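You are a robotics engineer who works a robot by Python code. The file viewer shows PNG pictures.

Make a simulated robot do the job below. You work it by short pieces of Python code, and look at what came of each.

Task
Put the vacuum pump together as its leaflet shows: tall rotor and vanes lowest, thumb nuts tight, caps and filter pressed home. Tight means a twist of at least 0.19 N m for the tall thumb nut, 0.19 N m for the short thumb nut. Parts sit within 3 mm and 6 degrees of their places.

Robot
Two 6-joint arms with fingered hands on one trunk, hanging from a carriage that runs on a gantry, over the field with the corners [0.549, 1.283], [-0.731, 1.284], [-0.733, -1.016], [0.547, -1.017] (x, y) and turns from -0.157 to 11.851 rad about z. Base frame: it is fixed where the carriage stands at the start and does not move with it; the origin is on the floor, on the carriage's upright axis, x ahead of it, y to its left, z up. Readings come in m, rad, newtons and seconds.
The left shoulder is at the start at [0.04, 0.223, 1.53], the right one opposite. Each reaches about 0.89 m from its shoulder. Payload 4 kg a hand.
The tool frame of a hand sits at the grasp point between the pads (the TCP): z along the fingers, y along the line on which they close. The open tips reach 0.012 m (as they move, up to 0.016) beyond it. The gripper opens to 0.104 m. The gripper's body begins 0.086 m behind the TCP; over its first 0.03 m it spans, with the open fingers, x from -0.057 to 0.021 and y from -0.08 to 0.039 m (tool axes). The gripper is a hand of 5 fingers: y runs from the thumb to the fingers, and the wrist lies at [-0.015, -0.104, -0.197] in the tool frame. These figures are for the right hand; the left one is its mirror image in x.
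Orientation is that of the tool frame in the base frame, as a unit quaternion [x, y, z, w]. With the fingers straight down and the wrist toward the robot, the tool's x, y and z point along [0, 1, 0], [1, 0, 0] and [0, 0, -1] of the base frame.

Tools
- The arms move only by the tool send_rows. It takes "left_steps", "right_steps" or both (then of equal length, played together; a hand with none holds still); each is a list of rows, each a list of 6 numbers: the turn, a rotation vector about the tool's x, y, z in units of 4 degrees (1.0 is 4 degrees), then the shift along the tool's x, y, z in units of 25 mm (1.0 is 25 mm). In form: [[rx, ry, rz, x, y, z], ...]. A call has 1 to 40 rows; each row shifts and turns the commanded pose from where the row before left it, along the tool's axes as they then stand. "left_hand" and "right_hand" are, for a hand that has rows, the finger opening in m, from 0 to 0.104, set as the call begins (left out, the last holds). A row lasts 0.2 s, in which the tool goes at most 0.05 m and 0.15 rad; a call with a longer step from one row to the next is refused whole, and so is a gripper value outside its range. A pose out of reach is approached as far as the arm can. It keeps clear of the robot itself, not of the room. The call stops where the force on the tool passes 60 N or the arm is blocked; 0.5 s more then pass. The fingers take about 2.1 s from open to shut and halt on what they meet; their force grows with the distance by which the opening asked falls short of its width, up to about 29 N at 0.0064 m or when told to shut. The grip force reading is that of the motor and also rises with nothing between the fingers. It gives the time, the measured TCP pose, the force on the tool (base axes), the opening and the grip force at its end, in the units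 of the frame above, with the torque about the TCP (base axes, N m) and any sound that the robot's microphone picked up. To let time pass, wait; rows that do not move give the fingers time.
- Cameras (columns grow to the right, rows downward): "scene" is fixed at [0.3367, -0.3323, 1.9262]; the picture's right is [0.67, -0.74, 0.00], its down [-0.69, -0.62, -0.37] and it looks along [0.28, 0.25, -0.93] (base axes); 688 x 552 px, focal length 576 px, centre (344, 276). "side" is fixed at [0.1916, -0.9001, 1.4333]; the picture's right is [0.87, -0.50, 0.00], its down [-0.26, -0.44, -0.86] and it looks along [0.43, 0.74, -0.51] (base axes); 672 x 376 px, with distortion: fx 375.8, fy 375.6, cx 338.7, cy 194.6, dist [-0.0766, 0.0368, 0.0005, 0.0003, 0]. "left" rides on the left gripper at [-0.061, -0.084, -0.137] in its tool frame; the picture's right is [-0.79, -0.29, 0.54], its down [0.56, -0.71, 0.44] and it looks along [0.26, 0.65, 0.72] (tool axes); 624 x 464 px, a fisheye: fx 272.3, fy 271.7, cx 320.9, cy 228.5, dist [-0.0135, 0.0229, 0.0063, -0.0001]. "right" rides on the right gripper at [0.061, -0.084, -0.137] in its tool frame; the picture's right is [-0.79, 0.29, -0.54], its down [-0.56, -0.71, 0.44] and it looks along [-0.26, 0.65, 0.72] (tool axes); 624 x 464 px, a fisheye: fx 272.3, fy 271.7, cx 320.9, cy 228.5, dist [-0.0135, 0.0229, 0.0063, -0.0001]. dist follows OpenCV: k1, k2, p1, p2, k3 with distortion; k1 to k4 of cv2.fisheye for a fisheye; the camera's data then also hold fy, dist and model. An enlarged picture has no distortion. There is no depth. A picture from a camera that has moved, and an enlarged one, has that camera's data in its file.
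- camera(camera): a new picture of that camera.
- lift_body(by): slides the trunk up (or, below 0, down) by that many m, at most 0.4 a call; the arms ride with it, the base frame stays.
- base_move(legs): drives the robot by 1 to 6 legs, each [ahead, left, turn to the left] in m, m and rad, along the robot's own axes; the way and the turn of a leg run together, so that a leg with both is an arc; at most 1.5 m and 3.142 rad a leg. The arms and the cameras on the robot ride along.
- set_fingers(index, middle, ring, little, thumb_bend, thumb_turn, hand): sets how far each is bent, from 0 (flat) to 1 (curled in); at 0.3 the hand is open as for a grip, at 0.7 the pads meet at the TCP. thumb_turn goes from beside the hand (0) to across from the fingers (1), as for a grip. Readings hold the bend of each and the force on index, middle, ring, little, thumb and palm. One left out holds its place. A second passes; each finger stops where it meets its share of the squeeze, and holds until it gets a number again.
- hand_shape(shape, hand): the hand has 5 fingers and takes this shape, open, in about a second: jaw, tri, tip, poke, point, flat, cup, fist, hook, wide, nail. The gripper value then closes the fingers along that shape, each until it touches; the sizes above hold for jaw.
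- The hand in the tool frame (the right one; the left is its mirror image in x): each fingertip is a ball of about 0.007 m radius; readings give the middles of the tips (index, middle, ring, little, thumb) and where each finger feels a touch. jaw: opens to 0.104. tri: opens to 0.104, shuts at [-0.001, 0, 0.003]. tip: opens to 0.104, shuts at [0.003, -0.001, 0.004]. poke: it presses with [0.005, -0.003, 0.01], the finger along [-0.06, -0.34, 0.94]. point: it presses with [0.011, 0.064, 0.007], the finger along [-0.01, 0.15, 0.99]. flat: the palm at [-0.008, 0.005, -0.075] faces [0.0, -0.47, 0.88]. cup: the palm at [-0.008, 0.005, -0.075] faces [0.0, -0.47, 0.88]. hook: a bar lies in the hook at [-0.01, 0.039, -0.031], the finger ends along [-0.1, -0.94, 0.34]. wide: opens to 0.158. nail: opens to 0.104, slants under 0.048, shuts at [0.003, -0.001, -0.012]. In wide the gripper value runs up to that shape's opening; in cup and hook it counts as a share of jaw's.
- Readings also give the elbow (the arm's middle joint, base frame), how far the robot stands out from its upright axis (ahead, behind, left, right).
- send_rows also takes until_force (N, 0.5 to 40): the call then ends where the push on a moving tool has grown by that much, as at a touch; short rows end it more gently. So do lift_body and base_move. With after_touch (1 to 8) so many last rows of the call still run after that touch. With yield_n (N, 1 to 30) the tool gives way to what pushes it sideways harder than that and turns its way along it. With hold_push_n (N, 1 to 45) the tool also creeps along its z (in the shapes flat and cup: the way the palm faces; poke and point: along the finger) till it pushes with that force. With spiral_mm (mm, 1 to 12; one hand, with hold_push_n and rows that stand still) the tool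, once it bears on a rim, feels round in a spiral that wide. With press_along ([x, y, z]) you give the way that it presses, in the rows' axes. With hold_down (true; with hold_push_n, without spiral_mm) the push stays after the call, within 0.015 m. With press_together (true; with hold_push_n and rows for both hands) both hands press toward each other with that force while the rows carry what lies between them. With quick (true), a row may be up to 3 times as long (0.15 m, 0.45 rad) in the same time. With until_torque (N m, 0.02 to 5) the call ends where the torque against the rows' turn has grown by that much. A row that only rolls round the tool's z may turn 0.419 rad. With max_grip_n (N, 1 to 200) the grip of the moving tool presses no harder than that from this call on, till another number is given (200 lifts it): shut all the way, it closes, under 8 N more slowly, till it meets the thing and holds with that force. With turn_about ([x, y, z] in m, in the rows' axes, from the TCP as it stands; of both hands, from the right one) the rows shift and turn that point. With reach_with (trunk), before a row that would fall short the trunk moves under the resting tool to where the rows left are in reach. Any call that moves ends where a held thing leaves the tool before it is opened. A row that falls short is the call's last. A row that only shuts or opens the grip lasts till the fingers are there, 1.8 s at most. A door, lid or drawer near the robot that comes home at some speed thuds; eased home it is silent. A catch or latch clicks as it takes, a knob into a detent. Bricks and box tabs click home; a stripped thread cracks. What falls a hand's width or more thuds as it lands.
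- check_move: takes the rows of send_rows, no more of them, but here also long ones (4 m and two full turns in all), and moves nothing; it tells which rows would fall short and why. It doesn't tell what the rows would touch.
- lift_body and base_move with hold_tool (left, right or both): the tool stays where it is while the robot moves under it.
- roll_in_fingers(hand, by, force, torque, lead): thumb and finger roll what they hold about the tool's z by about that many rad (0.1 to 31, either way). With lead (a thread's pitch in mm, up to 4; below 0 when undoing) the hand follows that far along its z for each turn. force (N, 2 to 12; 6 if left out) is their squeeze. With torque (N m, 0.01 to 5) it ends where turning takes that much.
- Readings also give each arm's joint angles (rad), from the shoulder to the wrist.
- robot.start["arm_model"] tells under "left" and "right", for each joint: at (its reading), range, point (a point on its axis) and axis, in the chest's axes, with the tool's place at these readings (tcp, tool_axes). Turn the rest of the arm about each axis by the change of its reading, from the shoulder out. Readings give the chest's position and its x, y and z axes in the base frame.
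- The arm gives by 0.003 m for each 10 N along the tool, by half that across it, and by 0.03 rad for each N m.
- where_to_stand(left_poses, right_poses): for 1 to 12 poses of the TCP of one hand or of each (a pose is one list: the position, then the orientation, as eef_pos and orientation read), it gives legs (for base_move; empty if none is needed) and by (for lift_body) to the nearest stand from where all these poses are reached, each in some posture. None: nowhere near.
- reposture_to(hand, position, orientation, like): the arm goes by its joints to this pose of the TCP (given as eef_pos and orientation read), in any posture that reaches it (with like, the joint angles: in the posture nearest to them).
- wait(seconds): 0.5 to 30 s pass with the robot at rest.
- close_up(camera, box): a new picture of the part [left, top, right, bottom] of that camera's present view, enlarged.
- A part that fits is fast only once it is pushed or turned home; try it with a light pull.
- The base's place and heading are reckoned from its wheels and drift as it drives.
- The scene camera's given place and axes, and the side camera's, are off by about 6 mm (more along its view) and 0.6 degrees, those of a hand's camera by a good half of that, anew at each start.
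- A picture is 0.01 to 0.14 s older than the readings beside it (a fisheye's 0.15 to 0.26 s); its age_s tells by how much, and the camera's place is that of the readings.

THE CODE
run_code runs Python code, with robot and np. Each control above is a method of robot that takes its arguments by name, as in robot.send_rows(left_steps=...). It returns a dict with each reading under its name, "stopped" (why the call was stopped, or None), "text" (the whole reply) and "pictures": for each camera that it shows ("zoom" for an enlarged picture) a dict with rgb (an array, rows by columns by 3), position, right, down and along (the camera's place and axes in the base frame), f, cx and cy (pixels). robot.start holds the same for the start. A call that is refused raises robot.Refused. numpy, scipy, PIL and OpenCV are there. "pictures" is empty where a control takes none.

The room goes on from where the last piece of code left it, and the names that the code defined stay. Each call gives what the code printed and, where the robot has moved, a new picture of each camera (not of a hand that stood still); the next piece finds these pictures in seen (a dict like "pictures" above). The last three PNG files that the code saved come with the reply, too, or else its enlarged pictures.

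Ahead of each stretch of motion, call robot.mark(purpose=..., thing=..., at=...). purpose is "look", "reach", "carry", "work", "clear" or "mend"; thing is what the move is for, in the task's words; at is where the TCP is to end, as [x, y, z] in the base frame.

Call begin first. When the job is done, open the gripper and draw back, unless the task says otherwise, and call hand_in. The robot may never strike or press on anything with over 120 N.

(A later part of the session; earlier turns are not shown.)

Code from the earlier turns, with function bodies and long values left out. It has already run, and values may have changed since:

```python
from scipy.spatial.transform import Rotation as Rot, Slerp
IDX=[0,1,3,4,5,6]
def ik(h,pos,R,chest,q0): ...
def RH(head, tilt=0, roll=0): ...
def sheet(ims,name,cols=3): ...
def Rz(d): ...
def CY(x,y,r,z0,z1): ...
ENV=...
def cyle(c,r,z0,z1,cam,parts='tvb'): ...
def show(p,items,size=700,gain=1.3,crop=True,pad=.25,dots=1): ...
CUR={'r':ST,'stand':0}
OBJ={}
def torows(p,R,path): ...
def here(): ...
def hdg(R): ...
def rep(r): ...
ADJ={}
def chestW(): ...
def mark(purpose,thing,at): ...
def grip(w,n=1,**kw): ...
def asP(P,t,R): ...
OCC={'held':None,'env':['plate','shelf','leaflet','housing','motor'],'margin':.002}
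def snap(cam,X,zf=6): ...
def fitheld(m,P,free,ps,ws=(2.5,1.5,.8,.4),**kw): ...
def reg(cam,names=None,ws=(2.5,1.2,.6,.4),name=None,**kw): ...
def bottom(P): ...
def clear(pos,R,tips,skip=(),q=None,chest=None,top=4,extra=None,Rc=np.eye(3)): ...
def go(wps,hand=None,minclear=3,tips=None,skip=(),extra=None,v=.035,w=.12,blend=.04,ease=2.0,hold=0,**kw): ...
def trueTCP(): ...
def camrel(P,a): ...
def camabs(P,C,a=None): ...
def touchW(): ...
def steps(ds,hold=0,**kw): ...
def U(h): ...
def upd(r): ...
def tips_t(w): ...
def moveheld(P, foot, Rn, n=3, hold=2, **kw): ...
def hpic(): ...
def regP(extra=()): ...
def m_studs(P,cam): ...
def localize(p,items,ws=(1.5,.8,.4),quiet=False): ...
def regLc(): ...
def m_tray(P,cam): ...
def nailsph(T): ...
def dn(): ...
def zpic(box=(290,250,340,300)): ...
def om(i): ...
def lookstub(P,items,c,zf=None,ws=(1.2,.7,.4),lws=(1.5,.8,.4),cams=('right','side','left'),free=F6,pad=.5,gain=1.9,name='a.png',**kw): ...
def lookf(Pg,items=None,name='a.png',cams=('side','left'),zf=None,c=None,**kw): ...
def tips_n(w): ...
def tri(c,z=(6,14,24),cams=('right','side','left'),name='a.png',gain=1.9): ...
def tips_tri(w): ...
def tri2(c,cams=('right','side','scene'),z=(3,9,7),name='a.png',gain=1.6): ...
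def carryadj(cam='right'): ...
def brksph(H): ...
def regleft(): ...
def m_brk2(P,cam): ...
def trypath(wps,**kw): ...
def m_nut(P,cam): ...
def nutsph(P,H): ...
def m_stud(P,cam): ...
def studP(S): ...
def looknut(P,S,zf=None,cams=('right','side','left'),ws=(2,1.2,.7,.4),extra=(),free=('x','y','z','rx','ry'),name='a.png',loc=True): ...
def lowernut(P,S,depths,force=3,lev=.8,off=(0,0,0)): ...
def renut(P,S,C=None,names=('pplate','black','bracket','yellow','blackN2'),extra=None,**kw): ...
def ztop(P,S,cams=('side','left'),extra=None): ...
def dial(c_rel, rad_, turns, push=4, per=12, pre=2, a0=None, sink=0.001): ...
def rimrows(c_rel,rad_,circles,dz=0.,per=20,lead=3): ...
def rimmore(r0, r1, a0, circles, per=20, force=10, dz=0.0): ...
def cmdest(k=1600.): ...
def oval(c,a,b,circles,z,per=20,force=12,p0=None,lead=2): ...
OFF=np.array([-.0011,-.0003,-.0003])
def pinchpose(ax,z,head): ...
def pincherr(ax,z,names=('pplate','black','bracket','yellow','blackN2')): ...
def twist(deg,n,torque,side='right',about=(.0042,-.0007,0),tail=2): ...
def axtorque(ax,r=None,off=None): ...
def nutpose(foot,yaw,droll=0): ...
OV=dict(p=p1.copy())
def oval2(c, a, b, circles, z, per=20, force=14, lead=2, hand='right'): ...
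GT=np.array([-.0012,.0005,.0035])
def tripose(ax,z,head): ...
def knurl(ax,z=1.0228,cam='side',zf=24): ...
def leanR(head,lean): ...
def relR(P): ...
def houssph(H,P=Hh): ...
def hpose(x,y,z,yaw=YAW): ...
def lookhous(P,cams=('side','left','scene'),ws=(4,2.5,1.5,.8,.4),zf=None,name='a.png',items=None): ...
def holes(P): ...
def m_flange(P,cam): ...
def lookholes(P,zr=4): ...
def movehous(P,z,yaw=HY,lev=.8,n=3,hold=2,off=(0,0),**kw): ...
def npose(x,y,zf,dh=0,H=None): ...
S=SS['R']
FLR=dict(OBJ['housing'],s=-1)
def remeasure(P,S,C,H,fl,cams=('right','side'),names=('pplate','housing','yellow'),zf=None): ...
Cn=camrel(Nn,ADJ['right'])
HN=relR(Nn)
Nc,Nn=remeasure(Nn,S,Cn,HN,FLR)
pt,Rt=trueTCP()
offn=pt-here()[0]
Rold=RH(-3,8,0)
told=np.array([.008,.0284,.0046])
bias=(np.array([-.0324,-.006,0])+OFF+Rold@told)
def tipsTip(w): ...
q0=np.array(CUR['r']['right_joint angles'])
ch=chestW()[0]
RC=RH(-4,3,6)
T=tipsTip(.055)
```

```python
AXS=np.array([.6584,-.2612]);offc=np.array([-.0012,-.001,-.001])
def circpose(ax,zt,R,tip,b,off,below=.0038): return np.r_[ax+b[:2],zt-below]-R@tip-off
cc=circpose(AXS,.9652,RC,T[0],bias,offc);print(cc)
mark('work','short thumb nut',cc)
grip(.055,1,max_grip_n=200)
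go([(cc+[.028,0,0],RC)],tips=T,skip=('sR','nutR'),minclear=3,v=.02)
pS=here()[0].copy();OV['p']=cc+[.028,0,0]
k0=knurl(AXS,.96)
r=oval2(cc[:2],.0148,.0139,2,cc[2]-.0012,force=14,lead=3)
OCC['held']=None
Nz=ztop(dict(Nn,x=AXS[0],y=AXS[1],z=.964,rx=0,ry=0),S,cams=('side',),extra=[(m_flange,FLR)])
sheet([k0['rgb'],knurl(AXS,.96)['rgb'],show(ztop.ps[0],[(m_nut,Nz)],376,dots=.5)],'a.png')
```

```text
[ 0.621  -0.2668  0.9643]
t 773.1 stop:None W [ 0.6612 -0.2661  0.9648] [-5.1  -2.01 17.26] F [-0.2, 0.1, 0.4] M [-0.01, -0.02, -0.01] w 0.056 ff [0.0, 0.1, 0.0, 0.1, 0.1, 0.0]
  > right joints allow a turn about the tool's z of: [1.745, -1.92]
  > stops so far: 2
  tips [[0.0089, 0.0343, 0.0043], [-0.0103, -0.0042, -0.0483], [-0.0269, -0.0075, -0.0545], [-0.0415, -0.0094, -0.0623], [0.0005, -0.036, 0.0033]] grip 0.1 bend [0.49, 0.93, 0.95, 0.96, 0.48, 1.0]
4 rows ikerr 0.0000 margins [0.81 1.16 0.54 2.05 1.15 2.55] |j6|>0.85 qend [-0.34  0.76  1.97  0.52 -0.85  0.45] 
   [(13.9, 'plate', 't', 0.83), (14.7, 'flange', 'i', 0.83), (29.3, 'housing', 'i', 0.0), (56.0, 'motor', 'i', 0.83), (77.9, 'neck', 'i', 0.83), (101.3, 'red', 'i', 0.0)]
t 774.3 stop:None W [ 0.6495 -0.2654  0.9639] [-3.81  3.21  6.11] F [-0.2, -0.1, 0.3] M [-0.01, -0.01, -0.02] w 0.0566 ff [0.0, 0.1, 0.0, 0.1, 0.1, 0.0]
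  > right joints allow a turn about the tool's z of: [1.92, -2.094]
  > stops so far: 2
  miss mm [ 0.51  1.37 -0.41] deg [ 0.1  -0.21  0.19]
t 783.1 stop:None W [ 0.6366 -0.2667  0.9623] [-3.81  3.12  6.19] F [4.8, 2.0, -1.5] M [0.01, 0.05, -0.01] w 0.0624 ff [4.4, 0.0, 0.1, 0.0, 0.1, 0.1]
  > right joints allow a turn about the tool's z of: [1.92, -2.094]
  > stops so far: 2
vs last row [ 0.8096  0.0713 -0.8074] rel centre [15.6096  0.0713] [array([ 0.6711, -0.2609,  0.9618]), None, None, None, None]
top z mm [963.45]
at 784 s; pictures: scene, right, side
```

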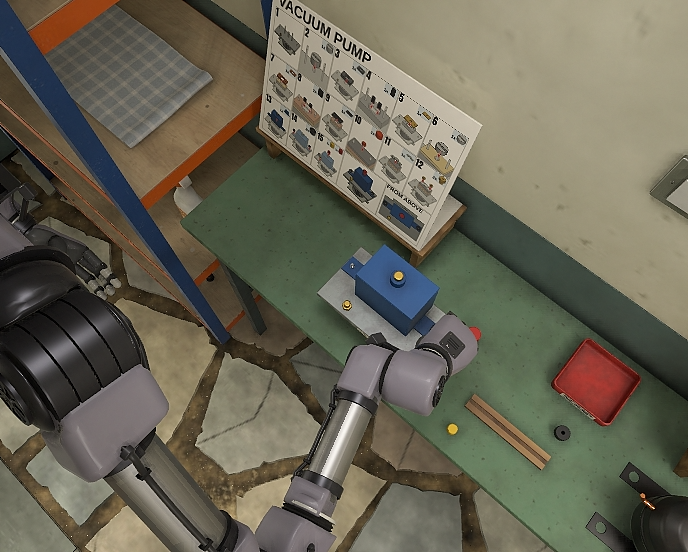

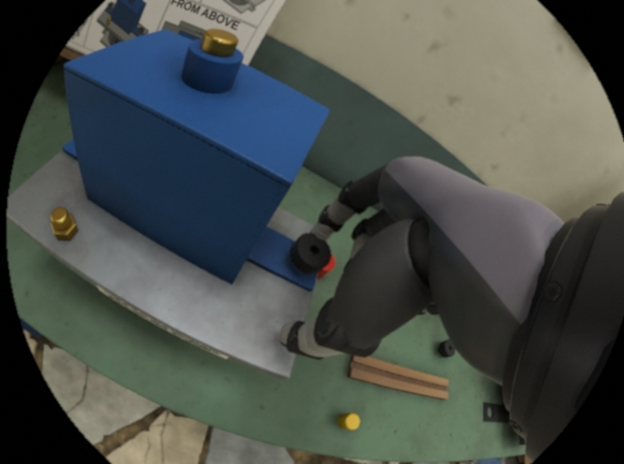

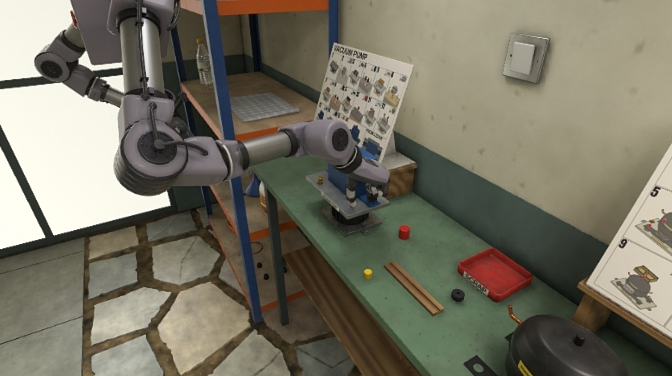

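View /workdir/runs/start0/a.png

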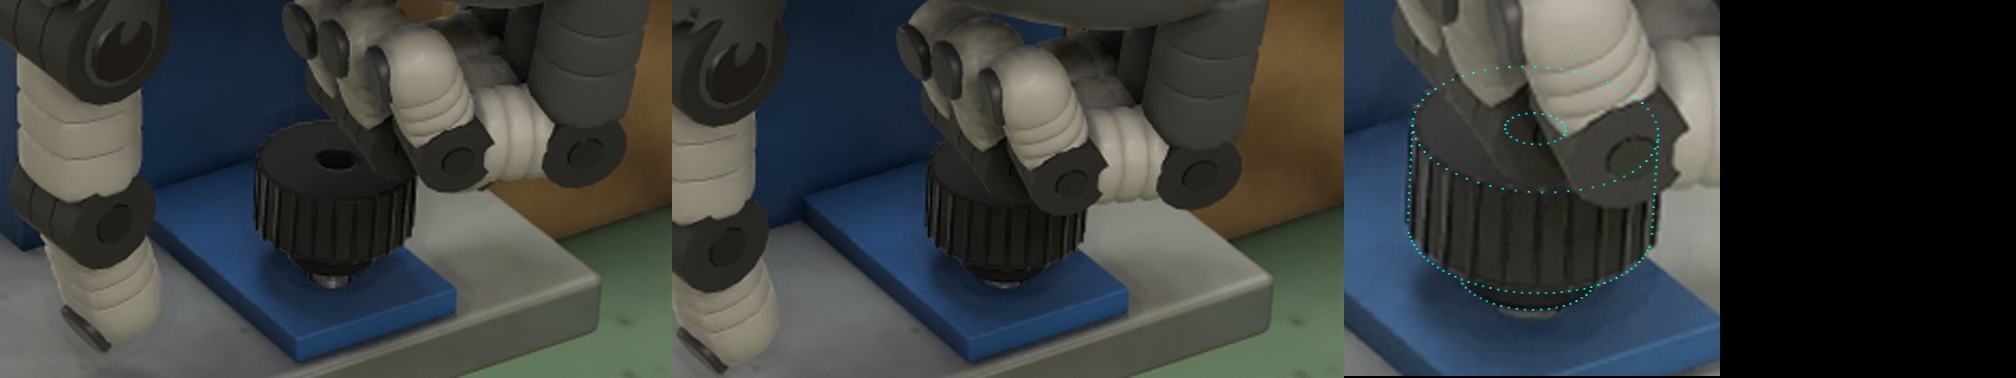

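```python
r=oval2(cc[:2],.0148,.0139,2,cc[2]-.0028,force=14,lead=1)
Nz=ztop(dict(Nz,z=Nz['z']-.0016),S,cams=('side',),extra=[(m_flange,FLR)]);k1=knurl(AXS,.957)
if not r.get('stopped') and Nz['z']>.9610:
    r=oval2(cc[:2],.0148,.0139,2,cc[2]-.0038,force=13,lead=1)
    Nz=ztop(dict(Nz,z=Nz['z']-.001),S,cams=('side',),extra=[(m_flange,FLR)])
sheet([k1['rgb'],knurl(AXS,.957)['rgb'],show(ztop.ps[0],[(m_nut,Nz)],376,dots=.5)],'b.png')
```

```text
t 792.4 stop:None W [ 0.6382 -0.2658  0.9601] [-3.81  3.21  6.11] F [4.6, 2.4, 0.8] M [-0.01, 0.0, 0.05] w 0.0638 ff [4.8, 0.0, 0.0, 0.1, 0.0, 0.0]
  > right joints allow a turn about the tool's z of: [1.92, -2.094]
  > stops so far: 2
vs last row [ 2.4094  0.9716 -1.4074] rel centre [17.2094  0.9716] [array([ 0.6719, -0.2599,  0.9592]), None, None, None, None]
top z mm [962.22]
t 796.9 stop:stopped in row 18 (right hand): the force on the tool changed by as much as was asked; the commanded pose now lies on the row's line, as far along as the tool got W [ 0.622  -0.2484  0.961 ] [-3.49  3.14  6.18] F [0.4, 3.7, -0.5] M [0.01, 0.02, 0.13] w 0.0657 ff [3.6, 0.0, 0.0, 0.1, 0.0, 0.0]
  > right joints allow a turn about the tool's z of: [1.92, -2.094]
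  > stops so far: 2
  > stopped in row 18 (right hand): the force on the tool changed by as much as was asked; the commanded pose now lies on the row's line, as far along as the tool got
vs last row [-13.7938  18.3685   0.4926] rel centre [ 1.0062 18.3685] [array([ 0.6639, -0.2466,  0.9621]), None, None, None, None]
top z mm [961.92]
at 797 s; pictures: scene, right, side
```

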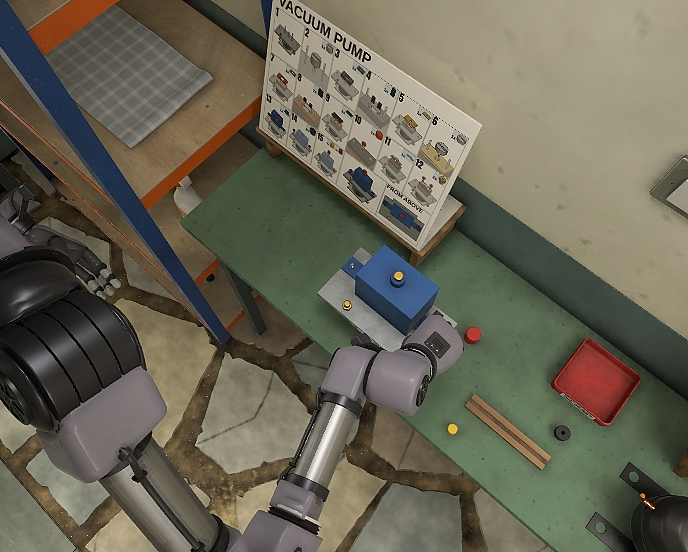

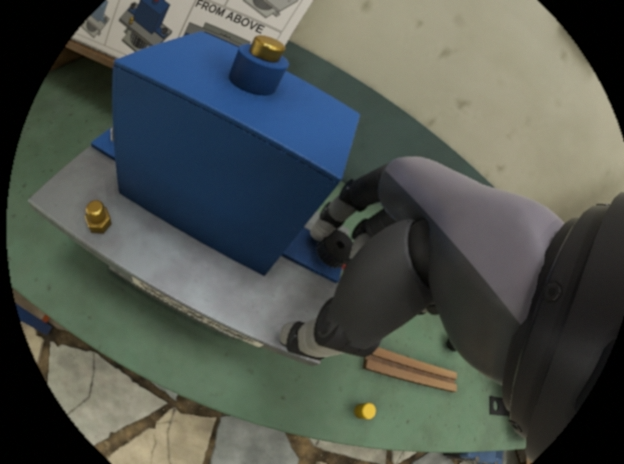

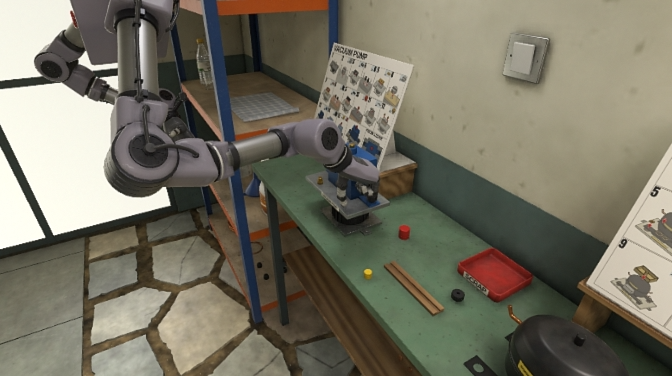

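```python
tri([AXS[0],AXS[1],.951],z=(7,30,20),cams=('right','side'),gain=2.2)
```

```text
at 798 s; pictures: a.png
```

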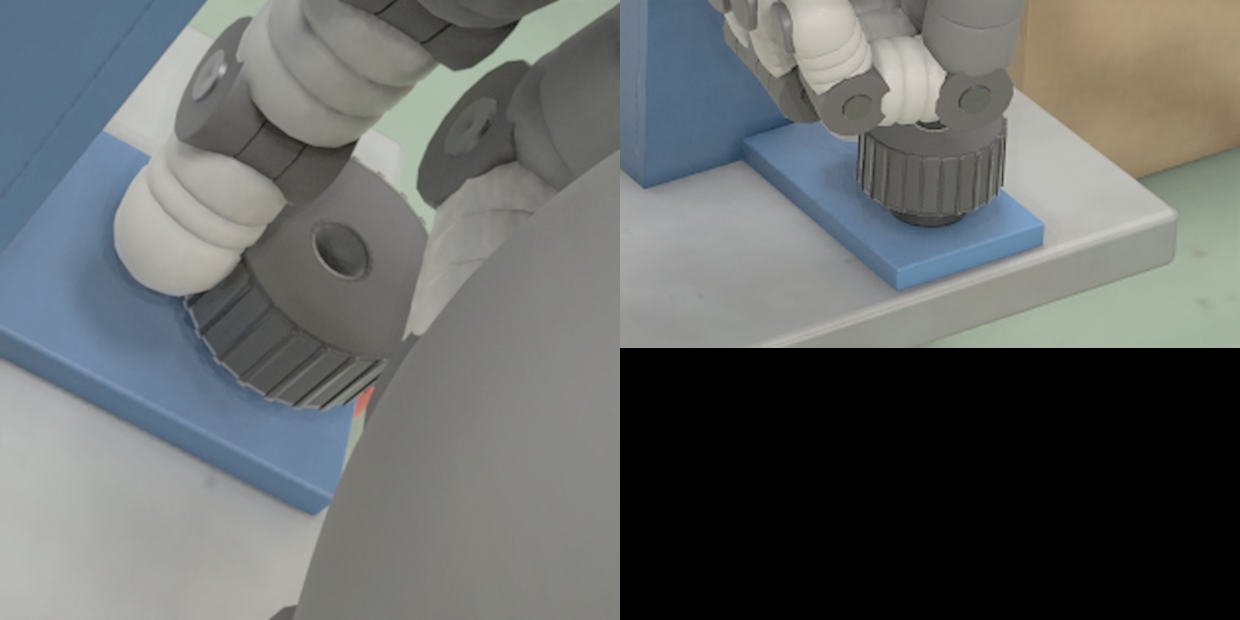

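```python
def m_boss(P,cam): return cyle([0,0],P['rs'],0,.003,cam,'b')
def gap(ax,fl,cam='side',zf=26,z0=.944,name='a.png',P=None):
    p=localize(snap(cam,np.r_[ax,.949],zf),[(m_flange,fl)],ws=(1.2,.7,.4))
    Pn=fitheld(m_nut,dict(P or Nz,x=ax[0],y=ax[1]),('x','z'),[p],(1.2,.7,.4,.3));B=fitheld(m_boss,dict(Pn,z=Pn['z']-.0181),('z',),[p],(.8,.5,.3))
    print('top-flange',round((Pn['z']-fl['z'])*1000,2),'boss-flange',round((B['z']-fl['z'])*1000,2))
    sheet([show(p,[(m_boss,dict(B,z=fl['z'])),(m_flange,fl)],900,pad=0,dots=.5,gain=2.2,crop=False),show(p,[(m_nut,Pn)],900,dots=.5,gain=2.2,crop=False)],name,2);return Pn
Nz=gap(AXS,FLR)
```

```text
side local shift mm [-0.08 -0.07] 112 0.93
{'x': 658.66, 'z': 961.93} [('side', 111, 0.57)]
{'z': 943.82} [('side', 25, 0.64)]
top-flange 19.08 boss-flange 0.97
at 798 s; pictures: a.png
```

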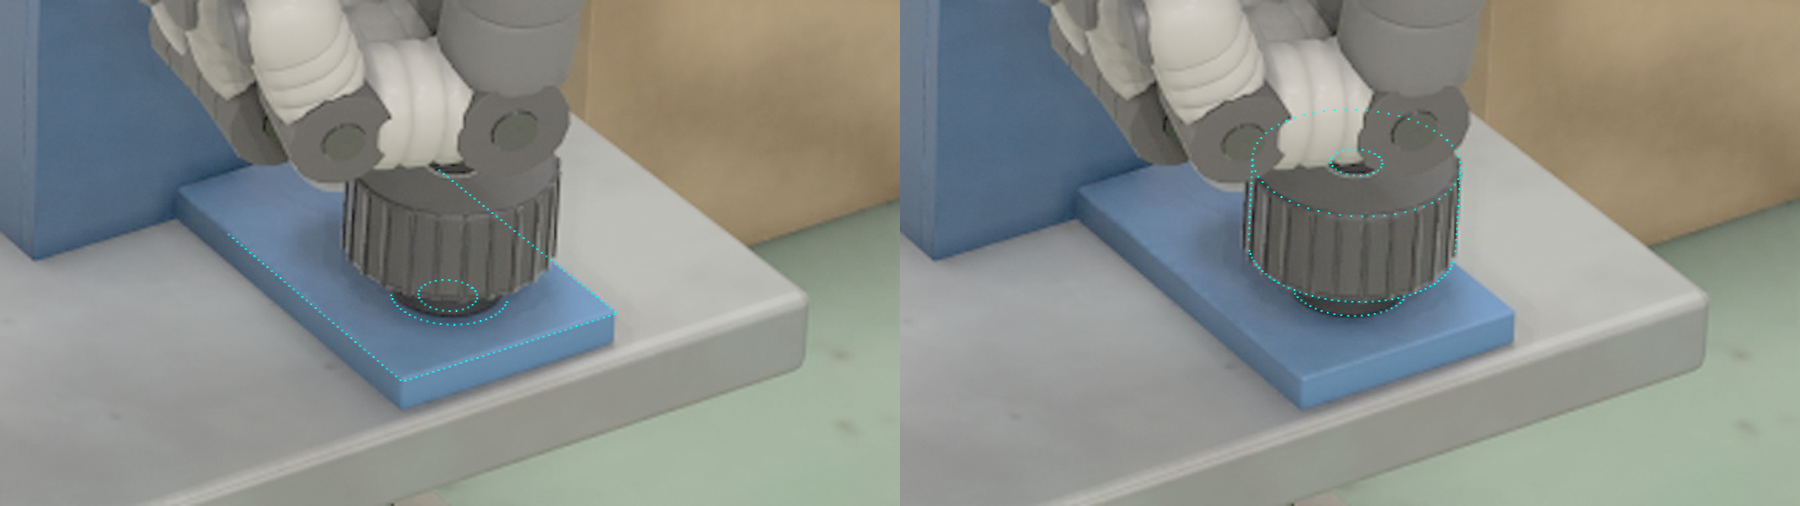

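```python
print(OV['p'],cc,here()[0]);OV['p'][2]=here()[0][2]
c2=cc[:2]+[-.0005,0.0003]
r=oval2(c2,.0152,.0142,1.75,cc[2]-.0030,force=13,lead=2)
Nz=gap(AXS,FLR,P=dict(Nz,z=Nz['z']-.0007))
```

```text
[ 0.6218 -0.2507  0.9605] [ 0.621  -0.2668  0.9643] [ 0.622  -0.2484  0.961 ]
t 805.8 stop:None W [ 0.6046 -0.2644  0.9602] [-3.8   3.05  5.94] F [-2.5, 0.9, 0.0] M [0.0, -0.02, 0.02] w 0.0546 ff [2.2, 0.0, 0.0, 0.1, 0.0, 0.1]
  > right joints allow a turn about the tool's z of: [1.92, -2.094]
  > stops so far: 2
vs last row [-0.7329  1.0106 -1.1074] rel centre [-15.8909   2.0653] [array([ 0.6461, -0.2597,  0.9635]), None, None, None, None]
side local shift mm [ 0.01 -0.03] 97 0.86
{'x': 658.71, 'z': 961.22} [('side', 70, 0.64)]
{'z': 943.15} [('side', 25, 0.56)]
top-flange 18.36 boss-flange 0.3
at 806 s; pictures: scene, right, side, a.png
```

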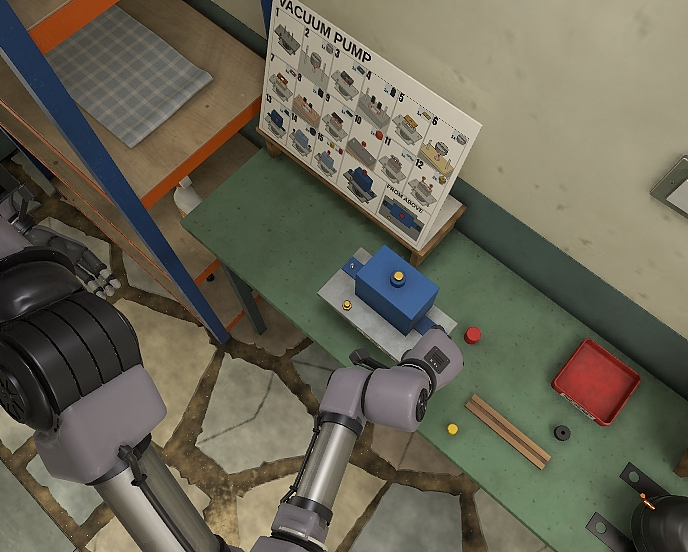

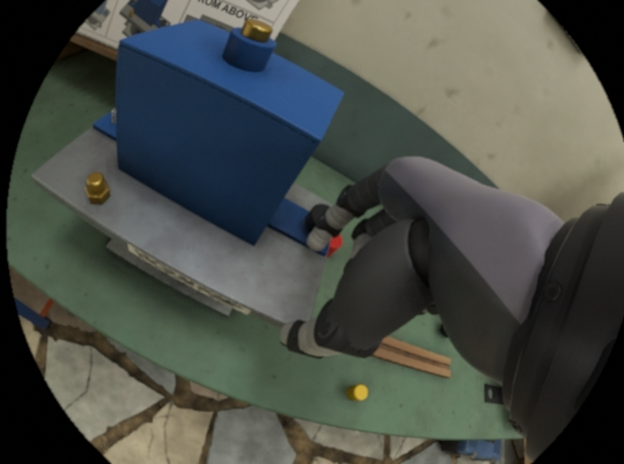

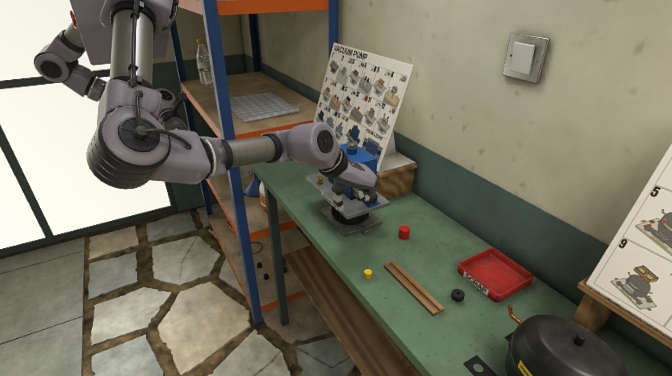

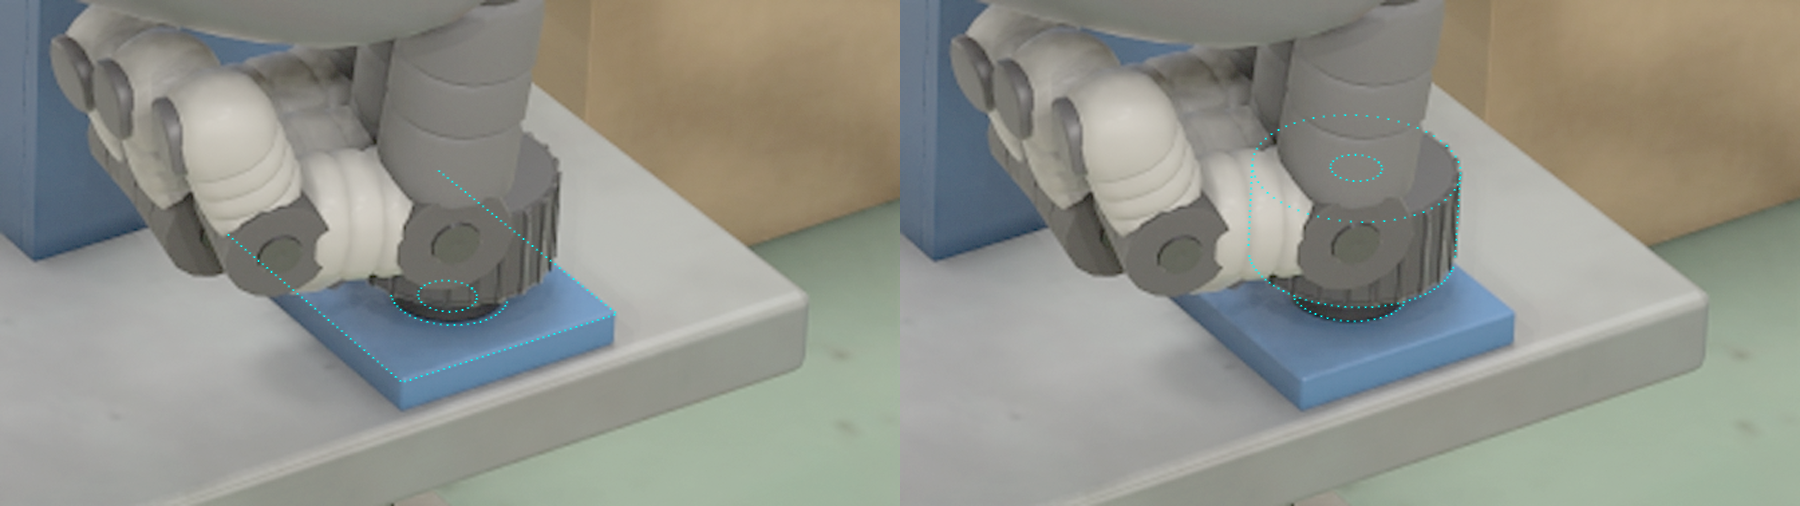

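```python
r=oval2(cc[:2],.0148,.0139,1.5,cc[2]-.0034,force=13,lead=2)
Nz=gap(AXS,FLR,P=dict(Nz,z=Nz['z']-.0002))
```

```text
t 807.8 stop:stopped in row 7 (right hand): the force on the tool changed by as much as was asked; the commanded pose now lies on the row's line, as far along as the tool got W [ 0.6232 -0.2497  0.9615] [-3.8   2.97  6.02] F [-0.8, 0.0, -0.2] M [-0.01, 0.01, -0.05] w 0.0677 ff [0.2, 0.0, 0.1, 0.0, 0.0, 0.0]
  > right joints allow a turn about the tool's z of: [1.92, -2.094]
  > stops so far: 2
  > stopped in row 7 (right hand): the force on the tool changed by as much as was asked; the commanded pose now lies on the row's line, as far along as the tool got
vs last row [-12.5312  18.3438   0.5926] rel centre [ 2.2064 17.0688] None
side local shift mm [-0.48  0.39] 117 0.88
{'x': 659.14, 'z': 960.6} [('side', 114, 0.7)]
{'z': 942.53} [('side', 25, 0.68)]
top-flange 17.75 boss-flange -0.32
at 808 s; pictures: scene, right, side, a.png
```

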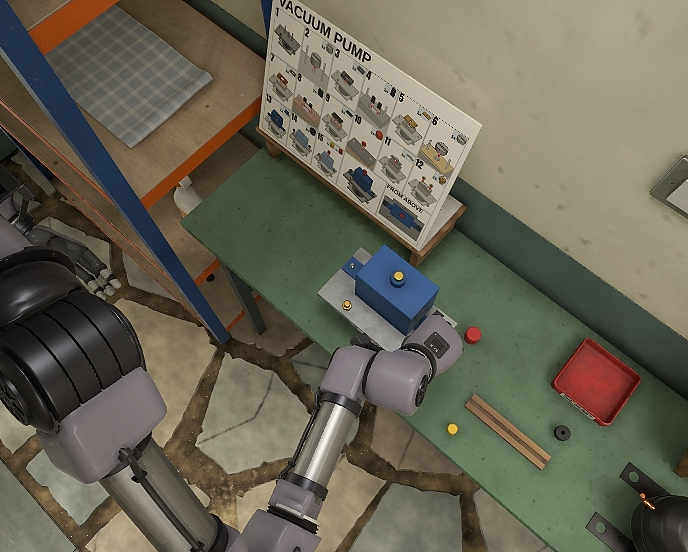

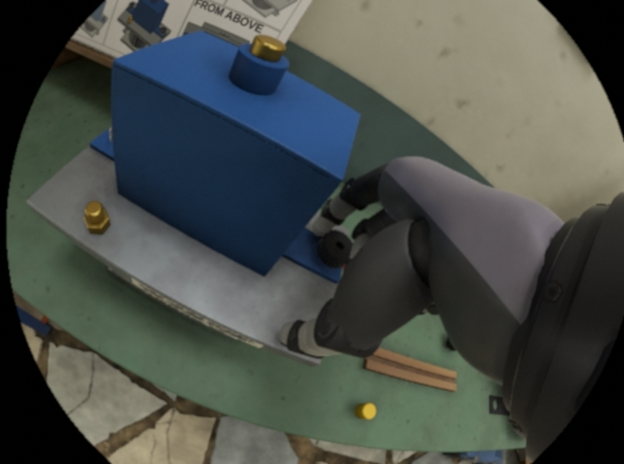

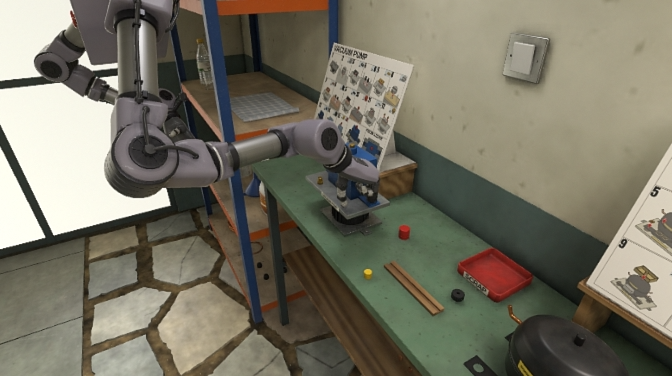

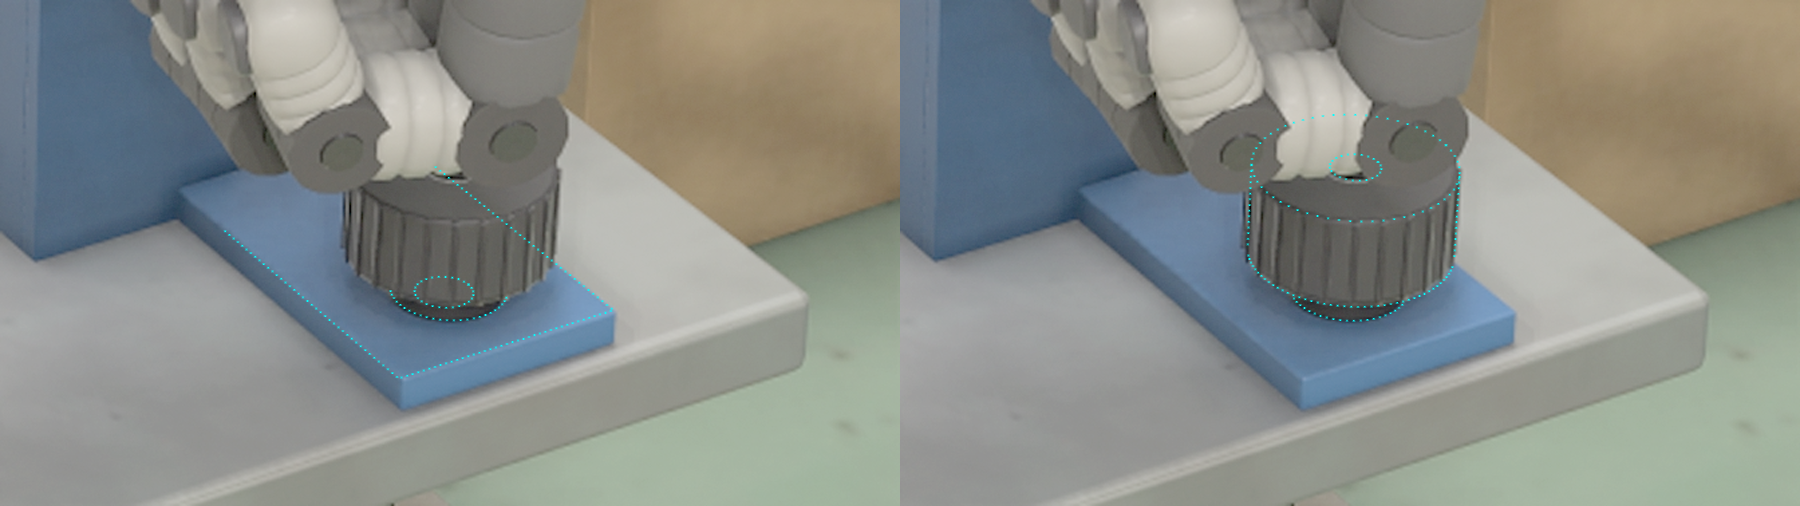

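```python
ENV['nutR']=CY(*AXS,.0128,.943,.961)
Tgrip=np.array([[.0071,.0188,.0033],[-.0104,.0157,.0032],[-.0272,-.0056,-.0642],[-.0431,-.0069,-.07],[.0006,-.015,.0016]])
q0=np.array(CUR['r']['right_joint angles']);ch=chestW()[0]
for roll in(0,4):
  for head in(25,15,5,-10,-25,-35,-45):
    R=RH(head,0,roll);p=np.r_[AXS,.9565]-R@GT;q,e=ik('right',p,R,ch,q0)
    print(roll,head,'e%.3f'%e,np.round(q[IDX],2),clear(p,R,Tgrip,('nutR','sR'),q,ch,2),clear(p,R,tips_tri(.036),('nutR','sR','flange','plate'),q,ch,1))
```

```text
0 25 e0.000 [-0.21  0.8   1.9   0.92 -0.97 -0.25] [(2.8, 'housing', 'i'), (7.2, 'flange', 'i')] [(1.4, 'housing', 'i')]
0 15 e0.000 [-0.23  0.75  1.94  0.73 -0.97 -0.02] [(7.2, 'flange', 'i'), (8.3, 'housing', 'i')] [(7.3, 'housing', 'i')]
0 5 e0.000 [-0.24  0.68  1.96  0.55 -1.    0.18] [(7.3, 'flange', 'i'), (11.4, 'plate', 'i')] [(12.4, 'housing', 'i')]
0 -10 e0.000 [-0.22  0.56  1.97  0.29 -1.1   0.43] [(7.3, 'flange', 'm'), (11.4, 'plate', 'i')] [(14.9, 'housing', 't')]
0 -25 e0.000 [-0.17  0.43  1.95  0.06 -1.21  0.63] [(7.3, 'flange', 'm'), (7.4, 'housing', 't')] [(6.4, 'housing', 't')]
0 -35 e0.000 [-0.13  0.36  1.93 -0.07 -1.29  0.75] [(2.7, 'housing', 't'), (7.5, 'flange', 'm')] [(0.7, 'housing', 't')]
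0 -45 e0.000 [-0.09  0.29  1.89 -0.2  -1.37  0.87] [(-1.2, 'housing', 't'), (7.4, 'flange', 'i')] [(-4.4, 'housing', 't')]
4 25 e0.000 [-0.19  0.82  1.87  1.03 -0.97 -0.27] [(5.3, 'housing', 'i'), (6.7, 'flange', 'm')] [(4.0, 'housing', 'i')]
4 15 e0.000 [-0.23  0.79  1.91  0.85 -0.94 -0.03] [(6.7, 'flange', 'm'), (10.9, 'housing', 'i')] [(10.0, 'housing', 'i')]
4 5 e0.000 [-0.24  0.73  1.94  0.66 -0.96  0.19] [(6.7, 'flange', 'm'), (10.9, 'plate', 'm')] [(16.7, 'housing', 'i')]
4 -10 e0.000 [-0.24  0.62  1.96  0.39 -1.04  0.47] [(6.7, 'flange', 'm'), (10.9, 'plate', 'm')] [(19.9, 'housing', 't')]
4 -25 e0.000 [-0.2   0.49  1.96  0.15 -1.15  0.69] [(6.7, 'flange', 'm'), (10.9, 'plate', 'm')] [(9.8, 'housing', 't')]
4 -35 e0.000 [-0.17  0.41  1.95  0.   -1.24  0.82] [(6.4, 'housing', 't'), (6.9, 'flange', 'm')] [(3.7, 'housing', 't')]
4 -45 e0.000 [-0.13  0.33  1.92 -0.13 -1.32  0.94] [(1.7, 'housing', 't'), (7.1, 'flange', 'm')] [(-1.8, 'housing', 't')]
at 808 s; pictures: none, as the robot has not moved
```

```python
def tripos(ax,z,R,off): return np.r_[ax[:2],z]-R@GT-off
RT=RH(18,0,3);pT=tripos(AXS,.9568,RT,offc)
mark('reach','short thumb nut',pT)
p0,R0n=here()
go([(p0+[.004,.002,.018],R0n),(pT+[-.004,-.004,.027],RH(5,0,4))],tips=tipsTip(.06),skip=('nutR','sR'),v=.02,blend=.012)
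print(clear(*here(),tips_tri(.104)))
r=upd(robot.hand_shape(shape='tri',hand='right'));rep(r)
p0,R0n=here();sl=Slerp([0,1],Rot.from_matrix([R0n,RT]))
pts=[(p0+(pT+[0,0,.006]-p0)*np.array([a,b,c]),sl(b).as_matrix()) for a,b,c in((.1,0,.05),(.3,.02,.12),(.5,.1,.22),(.7,.3,.35),(.9,.6,.55),(1,.9,.8),(1,1,1))]
for i,(p,R) in enumerate(pts): print(clear(p,R,tips_tri(max(.036,.104-.0095*i)),('sR',),top=2))
r=upd(robot.send_rows(right_steps=torows(p0,R0n,pts)+[[0.]*6]*2,right_hand=.036,until_force=5));rep(r)
def trierr(ax,z,names=('pplate','housing','yellow')):
    OCC['held']=None;ADJ.pop('right',None);reg('right',list(names),prior=(.006,.004),ws=(4,2.5,1.2,.6,.4));pt,Rt=trueTCP();e=(np.r_[ax[:2],z]-(pt+Rt@GT))*1000
    print('to go mm',np.round(e,2),'true-here',np.round((pt-here()[0])*1000,2),np.round(hdg(Rt),2));return e
e=trierr(AXS,.9568);tri(np.r_[AXS,.958],z=(4,16),cams=('right','side'))
```

```text
5 rows ikerr 0.0000 margins [0.7  1.18 0.43 2.17 1.07 2.43] |j6|>0.82 qend [-0.29  0.85  2.01  0.69 -0.94  0.3 ] 
   [(11.6, 'housing', 'i', 0.25), (14.4, 'flange', 'i', 0.0), (15.1, 'plate', 't', 0.0), (40.5, 'motor', 'i', 0.0), (59.7, 'neck', 'i', 0.25), (109.2, 'foot', 't', 0.0)]
t 809.7 stop:None W [ 0.6538 -0.2637  0.9869] [5.04 0.09 3.97] F [-0.3, 0.3, 0.1] M [-0.01, 0.03, 0.0] w 0.0559 ff [0.1, 0.0, 0.0, 0.1, 0.0, 0.0]
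  > right joints allow a turn about the tool's z of: [1.92, -1.745]
  > stops so far: 2
  miss mm [-0.98 -0.3  -1.46] deg [-0.02 -0.1   0.04]
[(18.4, 'housing', 'i'), (38.2, 'plate', 'm'), (40.6, 'nutR', 'i'), (48.5, 'flange', 'i')]
t 810.6 stop:None W [ 0.653  -0.2635  0.9879] [4.95 0.08 3.81] F [-0.2, 0.6, 0.0] M [-0.03, 0.05, 0.01] w 0.0956 ff [0.0, 0.0, 0.0, 0.0, 0.0, 0.0]
  > stops so far: 2
[(18.2, 'housing', 'i'), (38.2, 'plate', 'm')]
[(18.3, 'housing', 'i'), (36.1, 'plate', 'm')]
[(17.5, 'housing', 'i'), (32.4, 'nutR', 'i')]
[(14.8, 'housing', 'i'), (28.1, 'nutR', 'i')]
[(10.7, 'housing', 'i'), (23.3, 'nutR', 'm')]
[(6.6, 'housing', 'i'), (17.0, 'nutR', 't')]
[(5.6, 'housing', 'i'), (11.2, 'nutR', 't')]
t 812.9 stop:None W [ 0.6589 -0.2624  0.968 ] [17.92  0.09  3.19] F [-0.3, -0.4, -0.4] M [0.01, -0.04, 0.0] w 0.0355 ff [0.0, 0.0, 0.0, 0.0, 0.1, 0.0]
  > right joints allow a turn about the tool's z of: [2.269, -1.571]
  > stops so far: 2
['pplate', 'housing']
right reg [-0.62 -2.38  1.19] [-0.08  0.52 -0.06] [(120, 0.39), (283, 0.82)]
to go mm [ 0.04  1.92 -6.67] true-here [-1.32  0.08 -0.96] [17.86 -0.43  3.27]
at 813 s; pictures: scene, right, side, a.png
```

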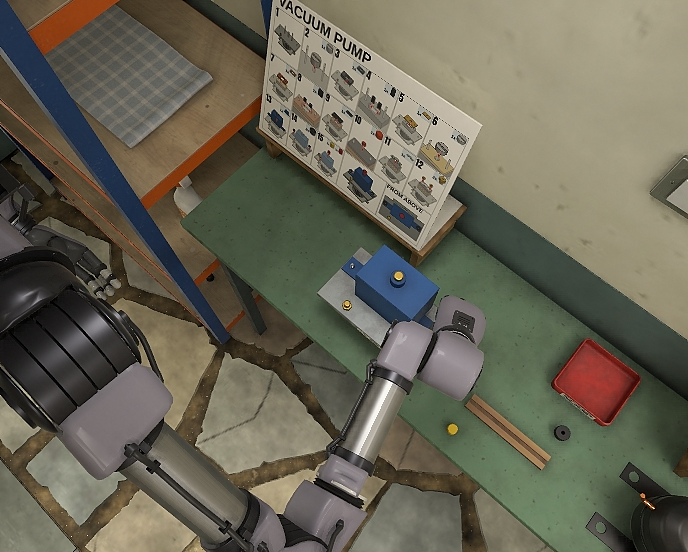

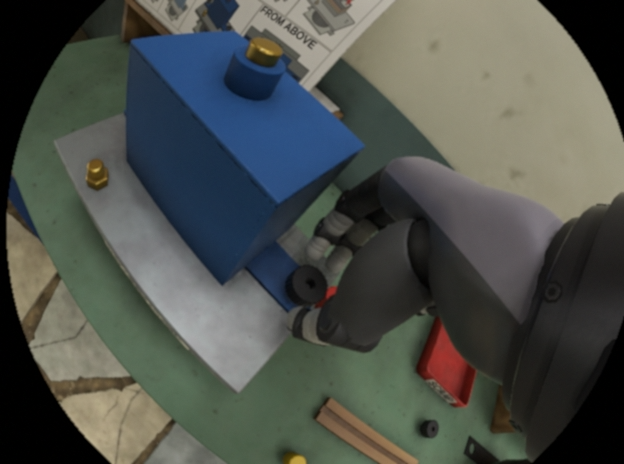

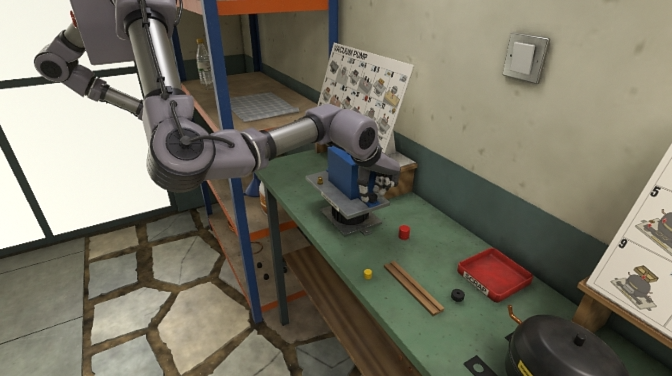

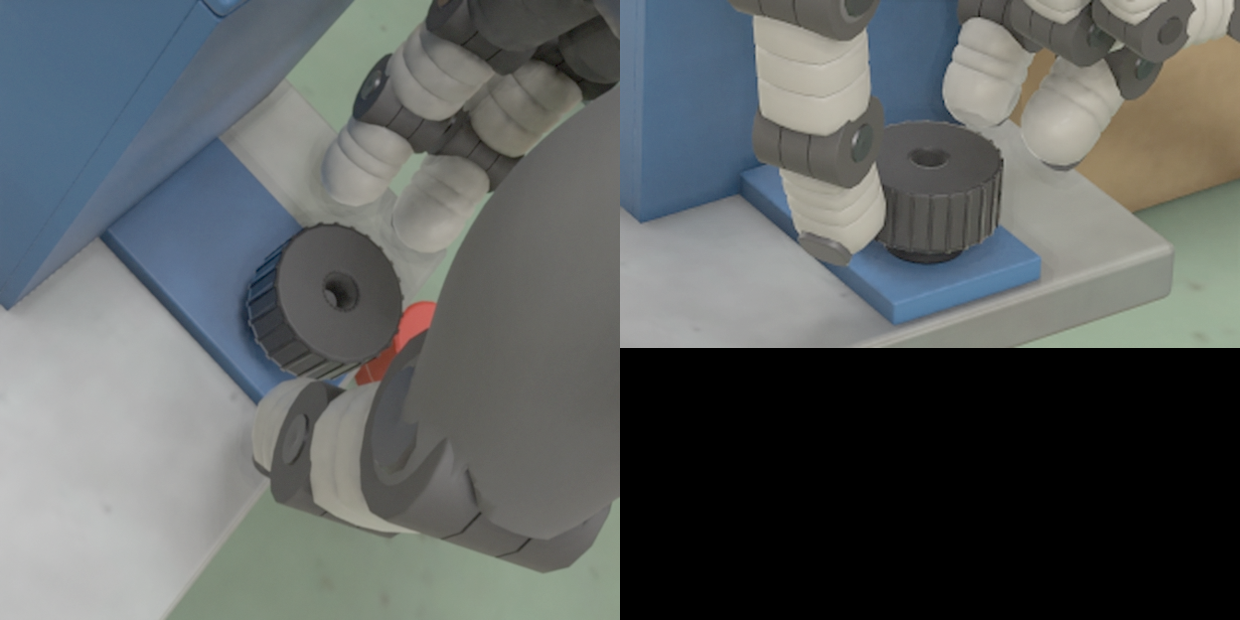

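```python
Hs2=lookhous(OBJ['housing'],cams=('side','scene'),ws=(1.5,.8,.4),zf={'side':4.5,'scene':5},name='b.png');OBJ['housing']=Hs2;FLR=dict(Hs2,s=-1);FLL=dict(Hs2,s=1)
e=trierr(AXS,.9568)
steps([[e[0]*.6,e[1]*.6,e[2]*.5],list(e)],hold=1,until_force=4)
mark('work','short thumb nut',here()[0])
r=grip(0,1,max_grip_n=24)
for i in range(3):
    if CUR['r']['right_finger forces'][4]>17: break
    r=grip(0,2)
print(touchW());kA=knurl(AXS,.955)
def twistW(ax,deg,n,torque,tail=2,off=None):
    # turn clockwise about the upright line through the pinch's middle
    p0,R0n=here();c=p0+R0n@GT;pts=[(c+Rz(-deg*k/n)@(p0-c),Rz(-deg*k/n)@R0n) for k in range(1,n+1)]
    rows=torows(p0,R0n,pts)+[[0.]*6]*tail;h0=hdg(R0n)[0]
    r=upd(robot.send_rows(right_steps=rows,until_torque=torque));rep(r)
    print('turned',round(h0-hdg(here()[1])[0],2),'axis torque',axtorque(np.r_[ax[:2],.957],r),touchW() if r.get('right_touch') else None);return r
print('torque before',axtorque(np.r_[AXS,.957]))
r=twistW(AXS,46,16,.27)
sheet([kA['rgb'],knurl(AXS,.955)['rgb']],'a.png',2)
```

```text
{'x': 658.9, 'y': -163.38, 'z': 942.84, 'yaw': -0.47, 'rx': -0.02, 'ry': -0.07} [('side', 290, 0.75), ('scene', 371, 0.82)]
['pplate', 'housing']
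right reg [-0.46 -2.72  0.93] [-0.06  0.46  0.14] [(120, 0.5), (276, 0.62)]
to go mm [-0.37  1.87 -6.51] true-here [-0.92  0.12 -1.12] [18.06 -0.36  3.27]
t 813.7 stop:None W [ 0.6577 -0.258   0.9603] [17.99  0.09  3.18] F [0.5, -0.8, -0.3] M [-0.01, -0.02, 0.01] w 0.0358 ff [0.1, 0.1, 0.1, 0.0, 0.0, 0.1]
  > right joints allow a turn about the tool's z of: [2.269, -1.571]
  > stops so far: 2
  tip [ 0.6791 -0.2425  0.9565] None
t 815.2 stop:None W [ 0.6577 -0.2578  0.96  ] [18.08  0.1   3.19] F [0.8, 1.0, -0.2] M [-0.03, -0.01, 0.03] w 0.0165 ff [12.6, 12.2, 0.0, 0.1, 21.0, 0.0]
  > right joints allow a turn about the tool's z of: [2.269, -1.571]
  > stops so far: 2
  tips [[0.0074, 0.0151, 0.0042], [-0.009, 0.0155, 0.0026], [-0.0261, -0.0079, -0.0598], [-0.0417, -0.0088, -0.0653], [0.0002, -0.0155, 0.0016]] grip 23.6 bend [0.64, 0.64, 0.98, 0.99, 0.63, 1.0]
[array([ 0.6675, -0.2502,  0.9563]), array([ 0.6717, -0.2602,  0.9556]), None, None, array([ 0.6474, -0.2612,  0.9582])]
torque before 0.028
t 821.4 stop:None W [ 0.6606 -0.2598  0.9597] [-27.57   0.09   3.03] F [-3.2, -0.8, 2.4] M [0.0, 0.02, 0.28] w 0.0143 ff [14.0, 7.8, 0.1, 0.0, 24.8, 0.1]
  > right joints allow a turn about the tool's z of: [1.571, -2.443]
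  > stops so far: 2
turned 45.65 axis torque 0.282 [array([ 0.6733, -0.2596,  0.9555]), array([ 0.6644, -0.2712,  0.9563]), None, None, array([ 0.6502, -0.2527,  0.957 ])]
at 821 s; pictures: scene, right, side, b.png, a.png
```

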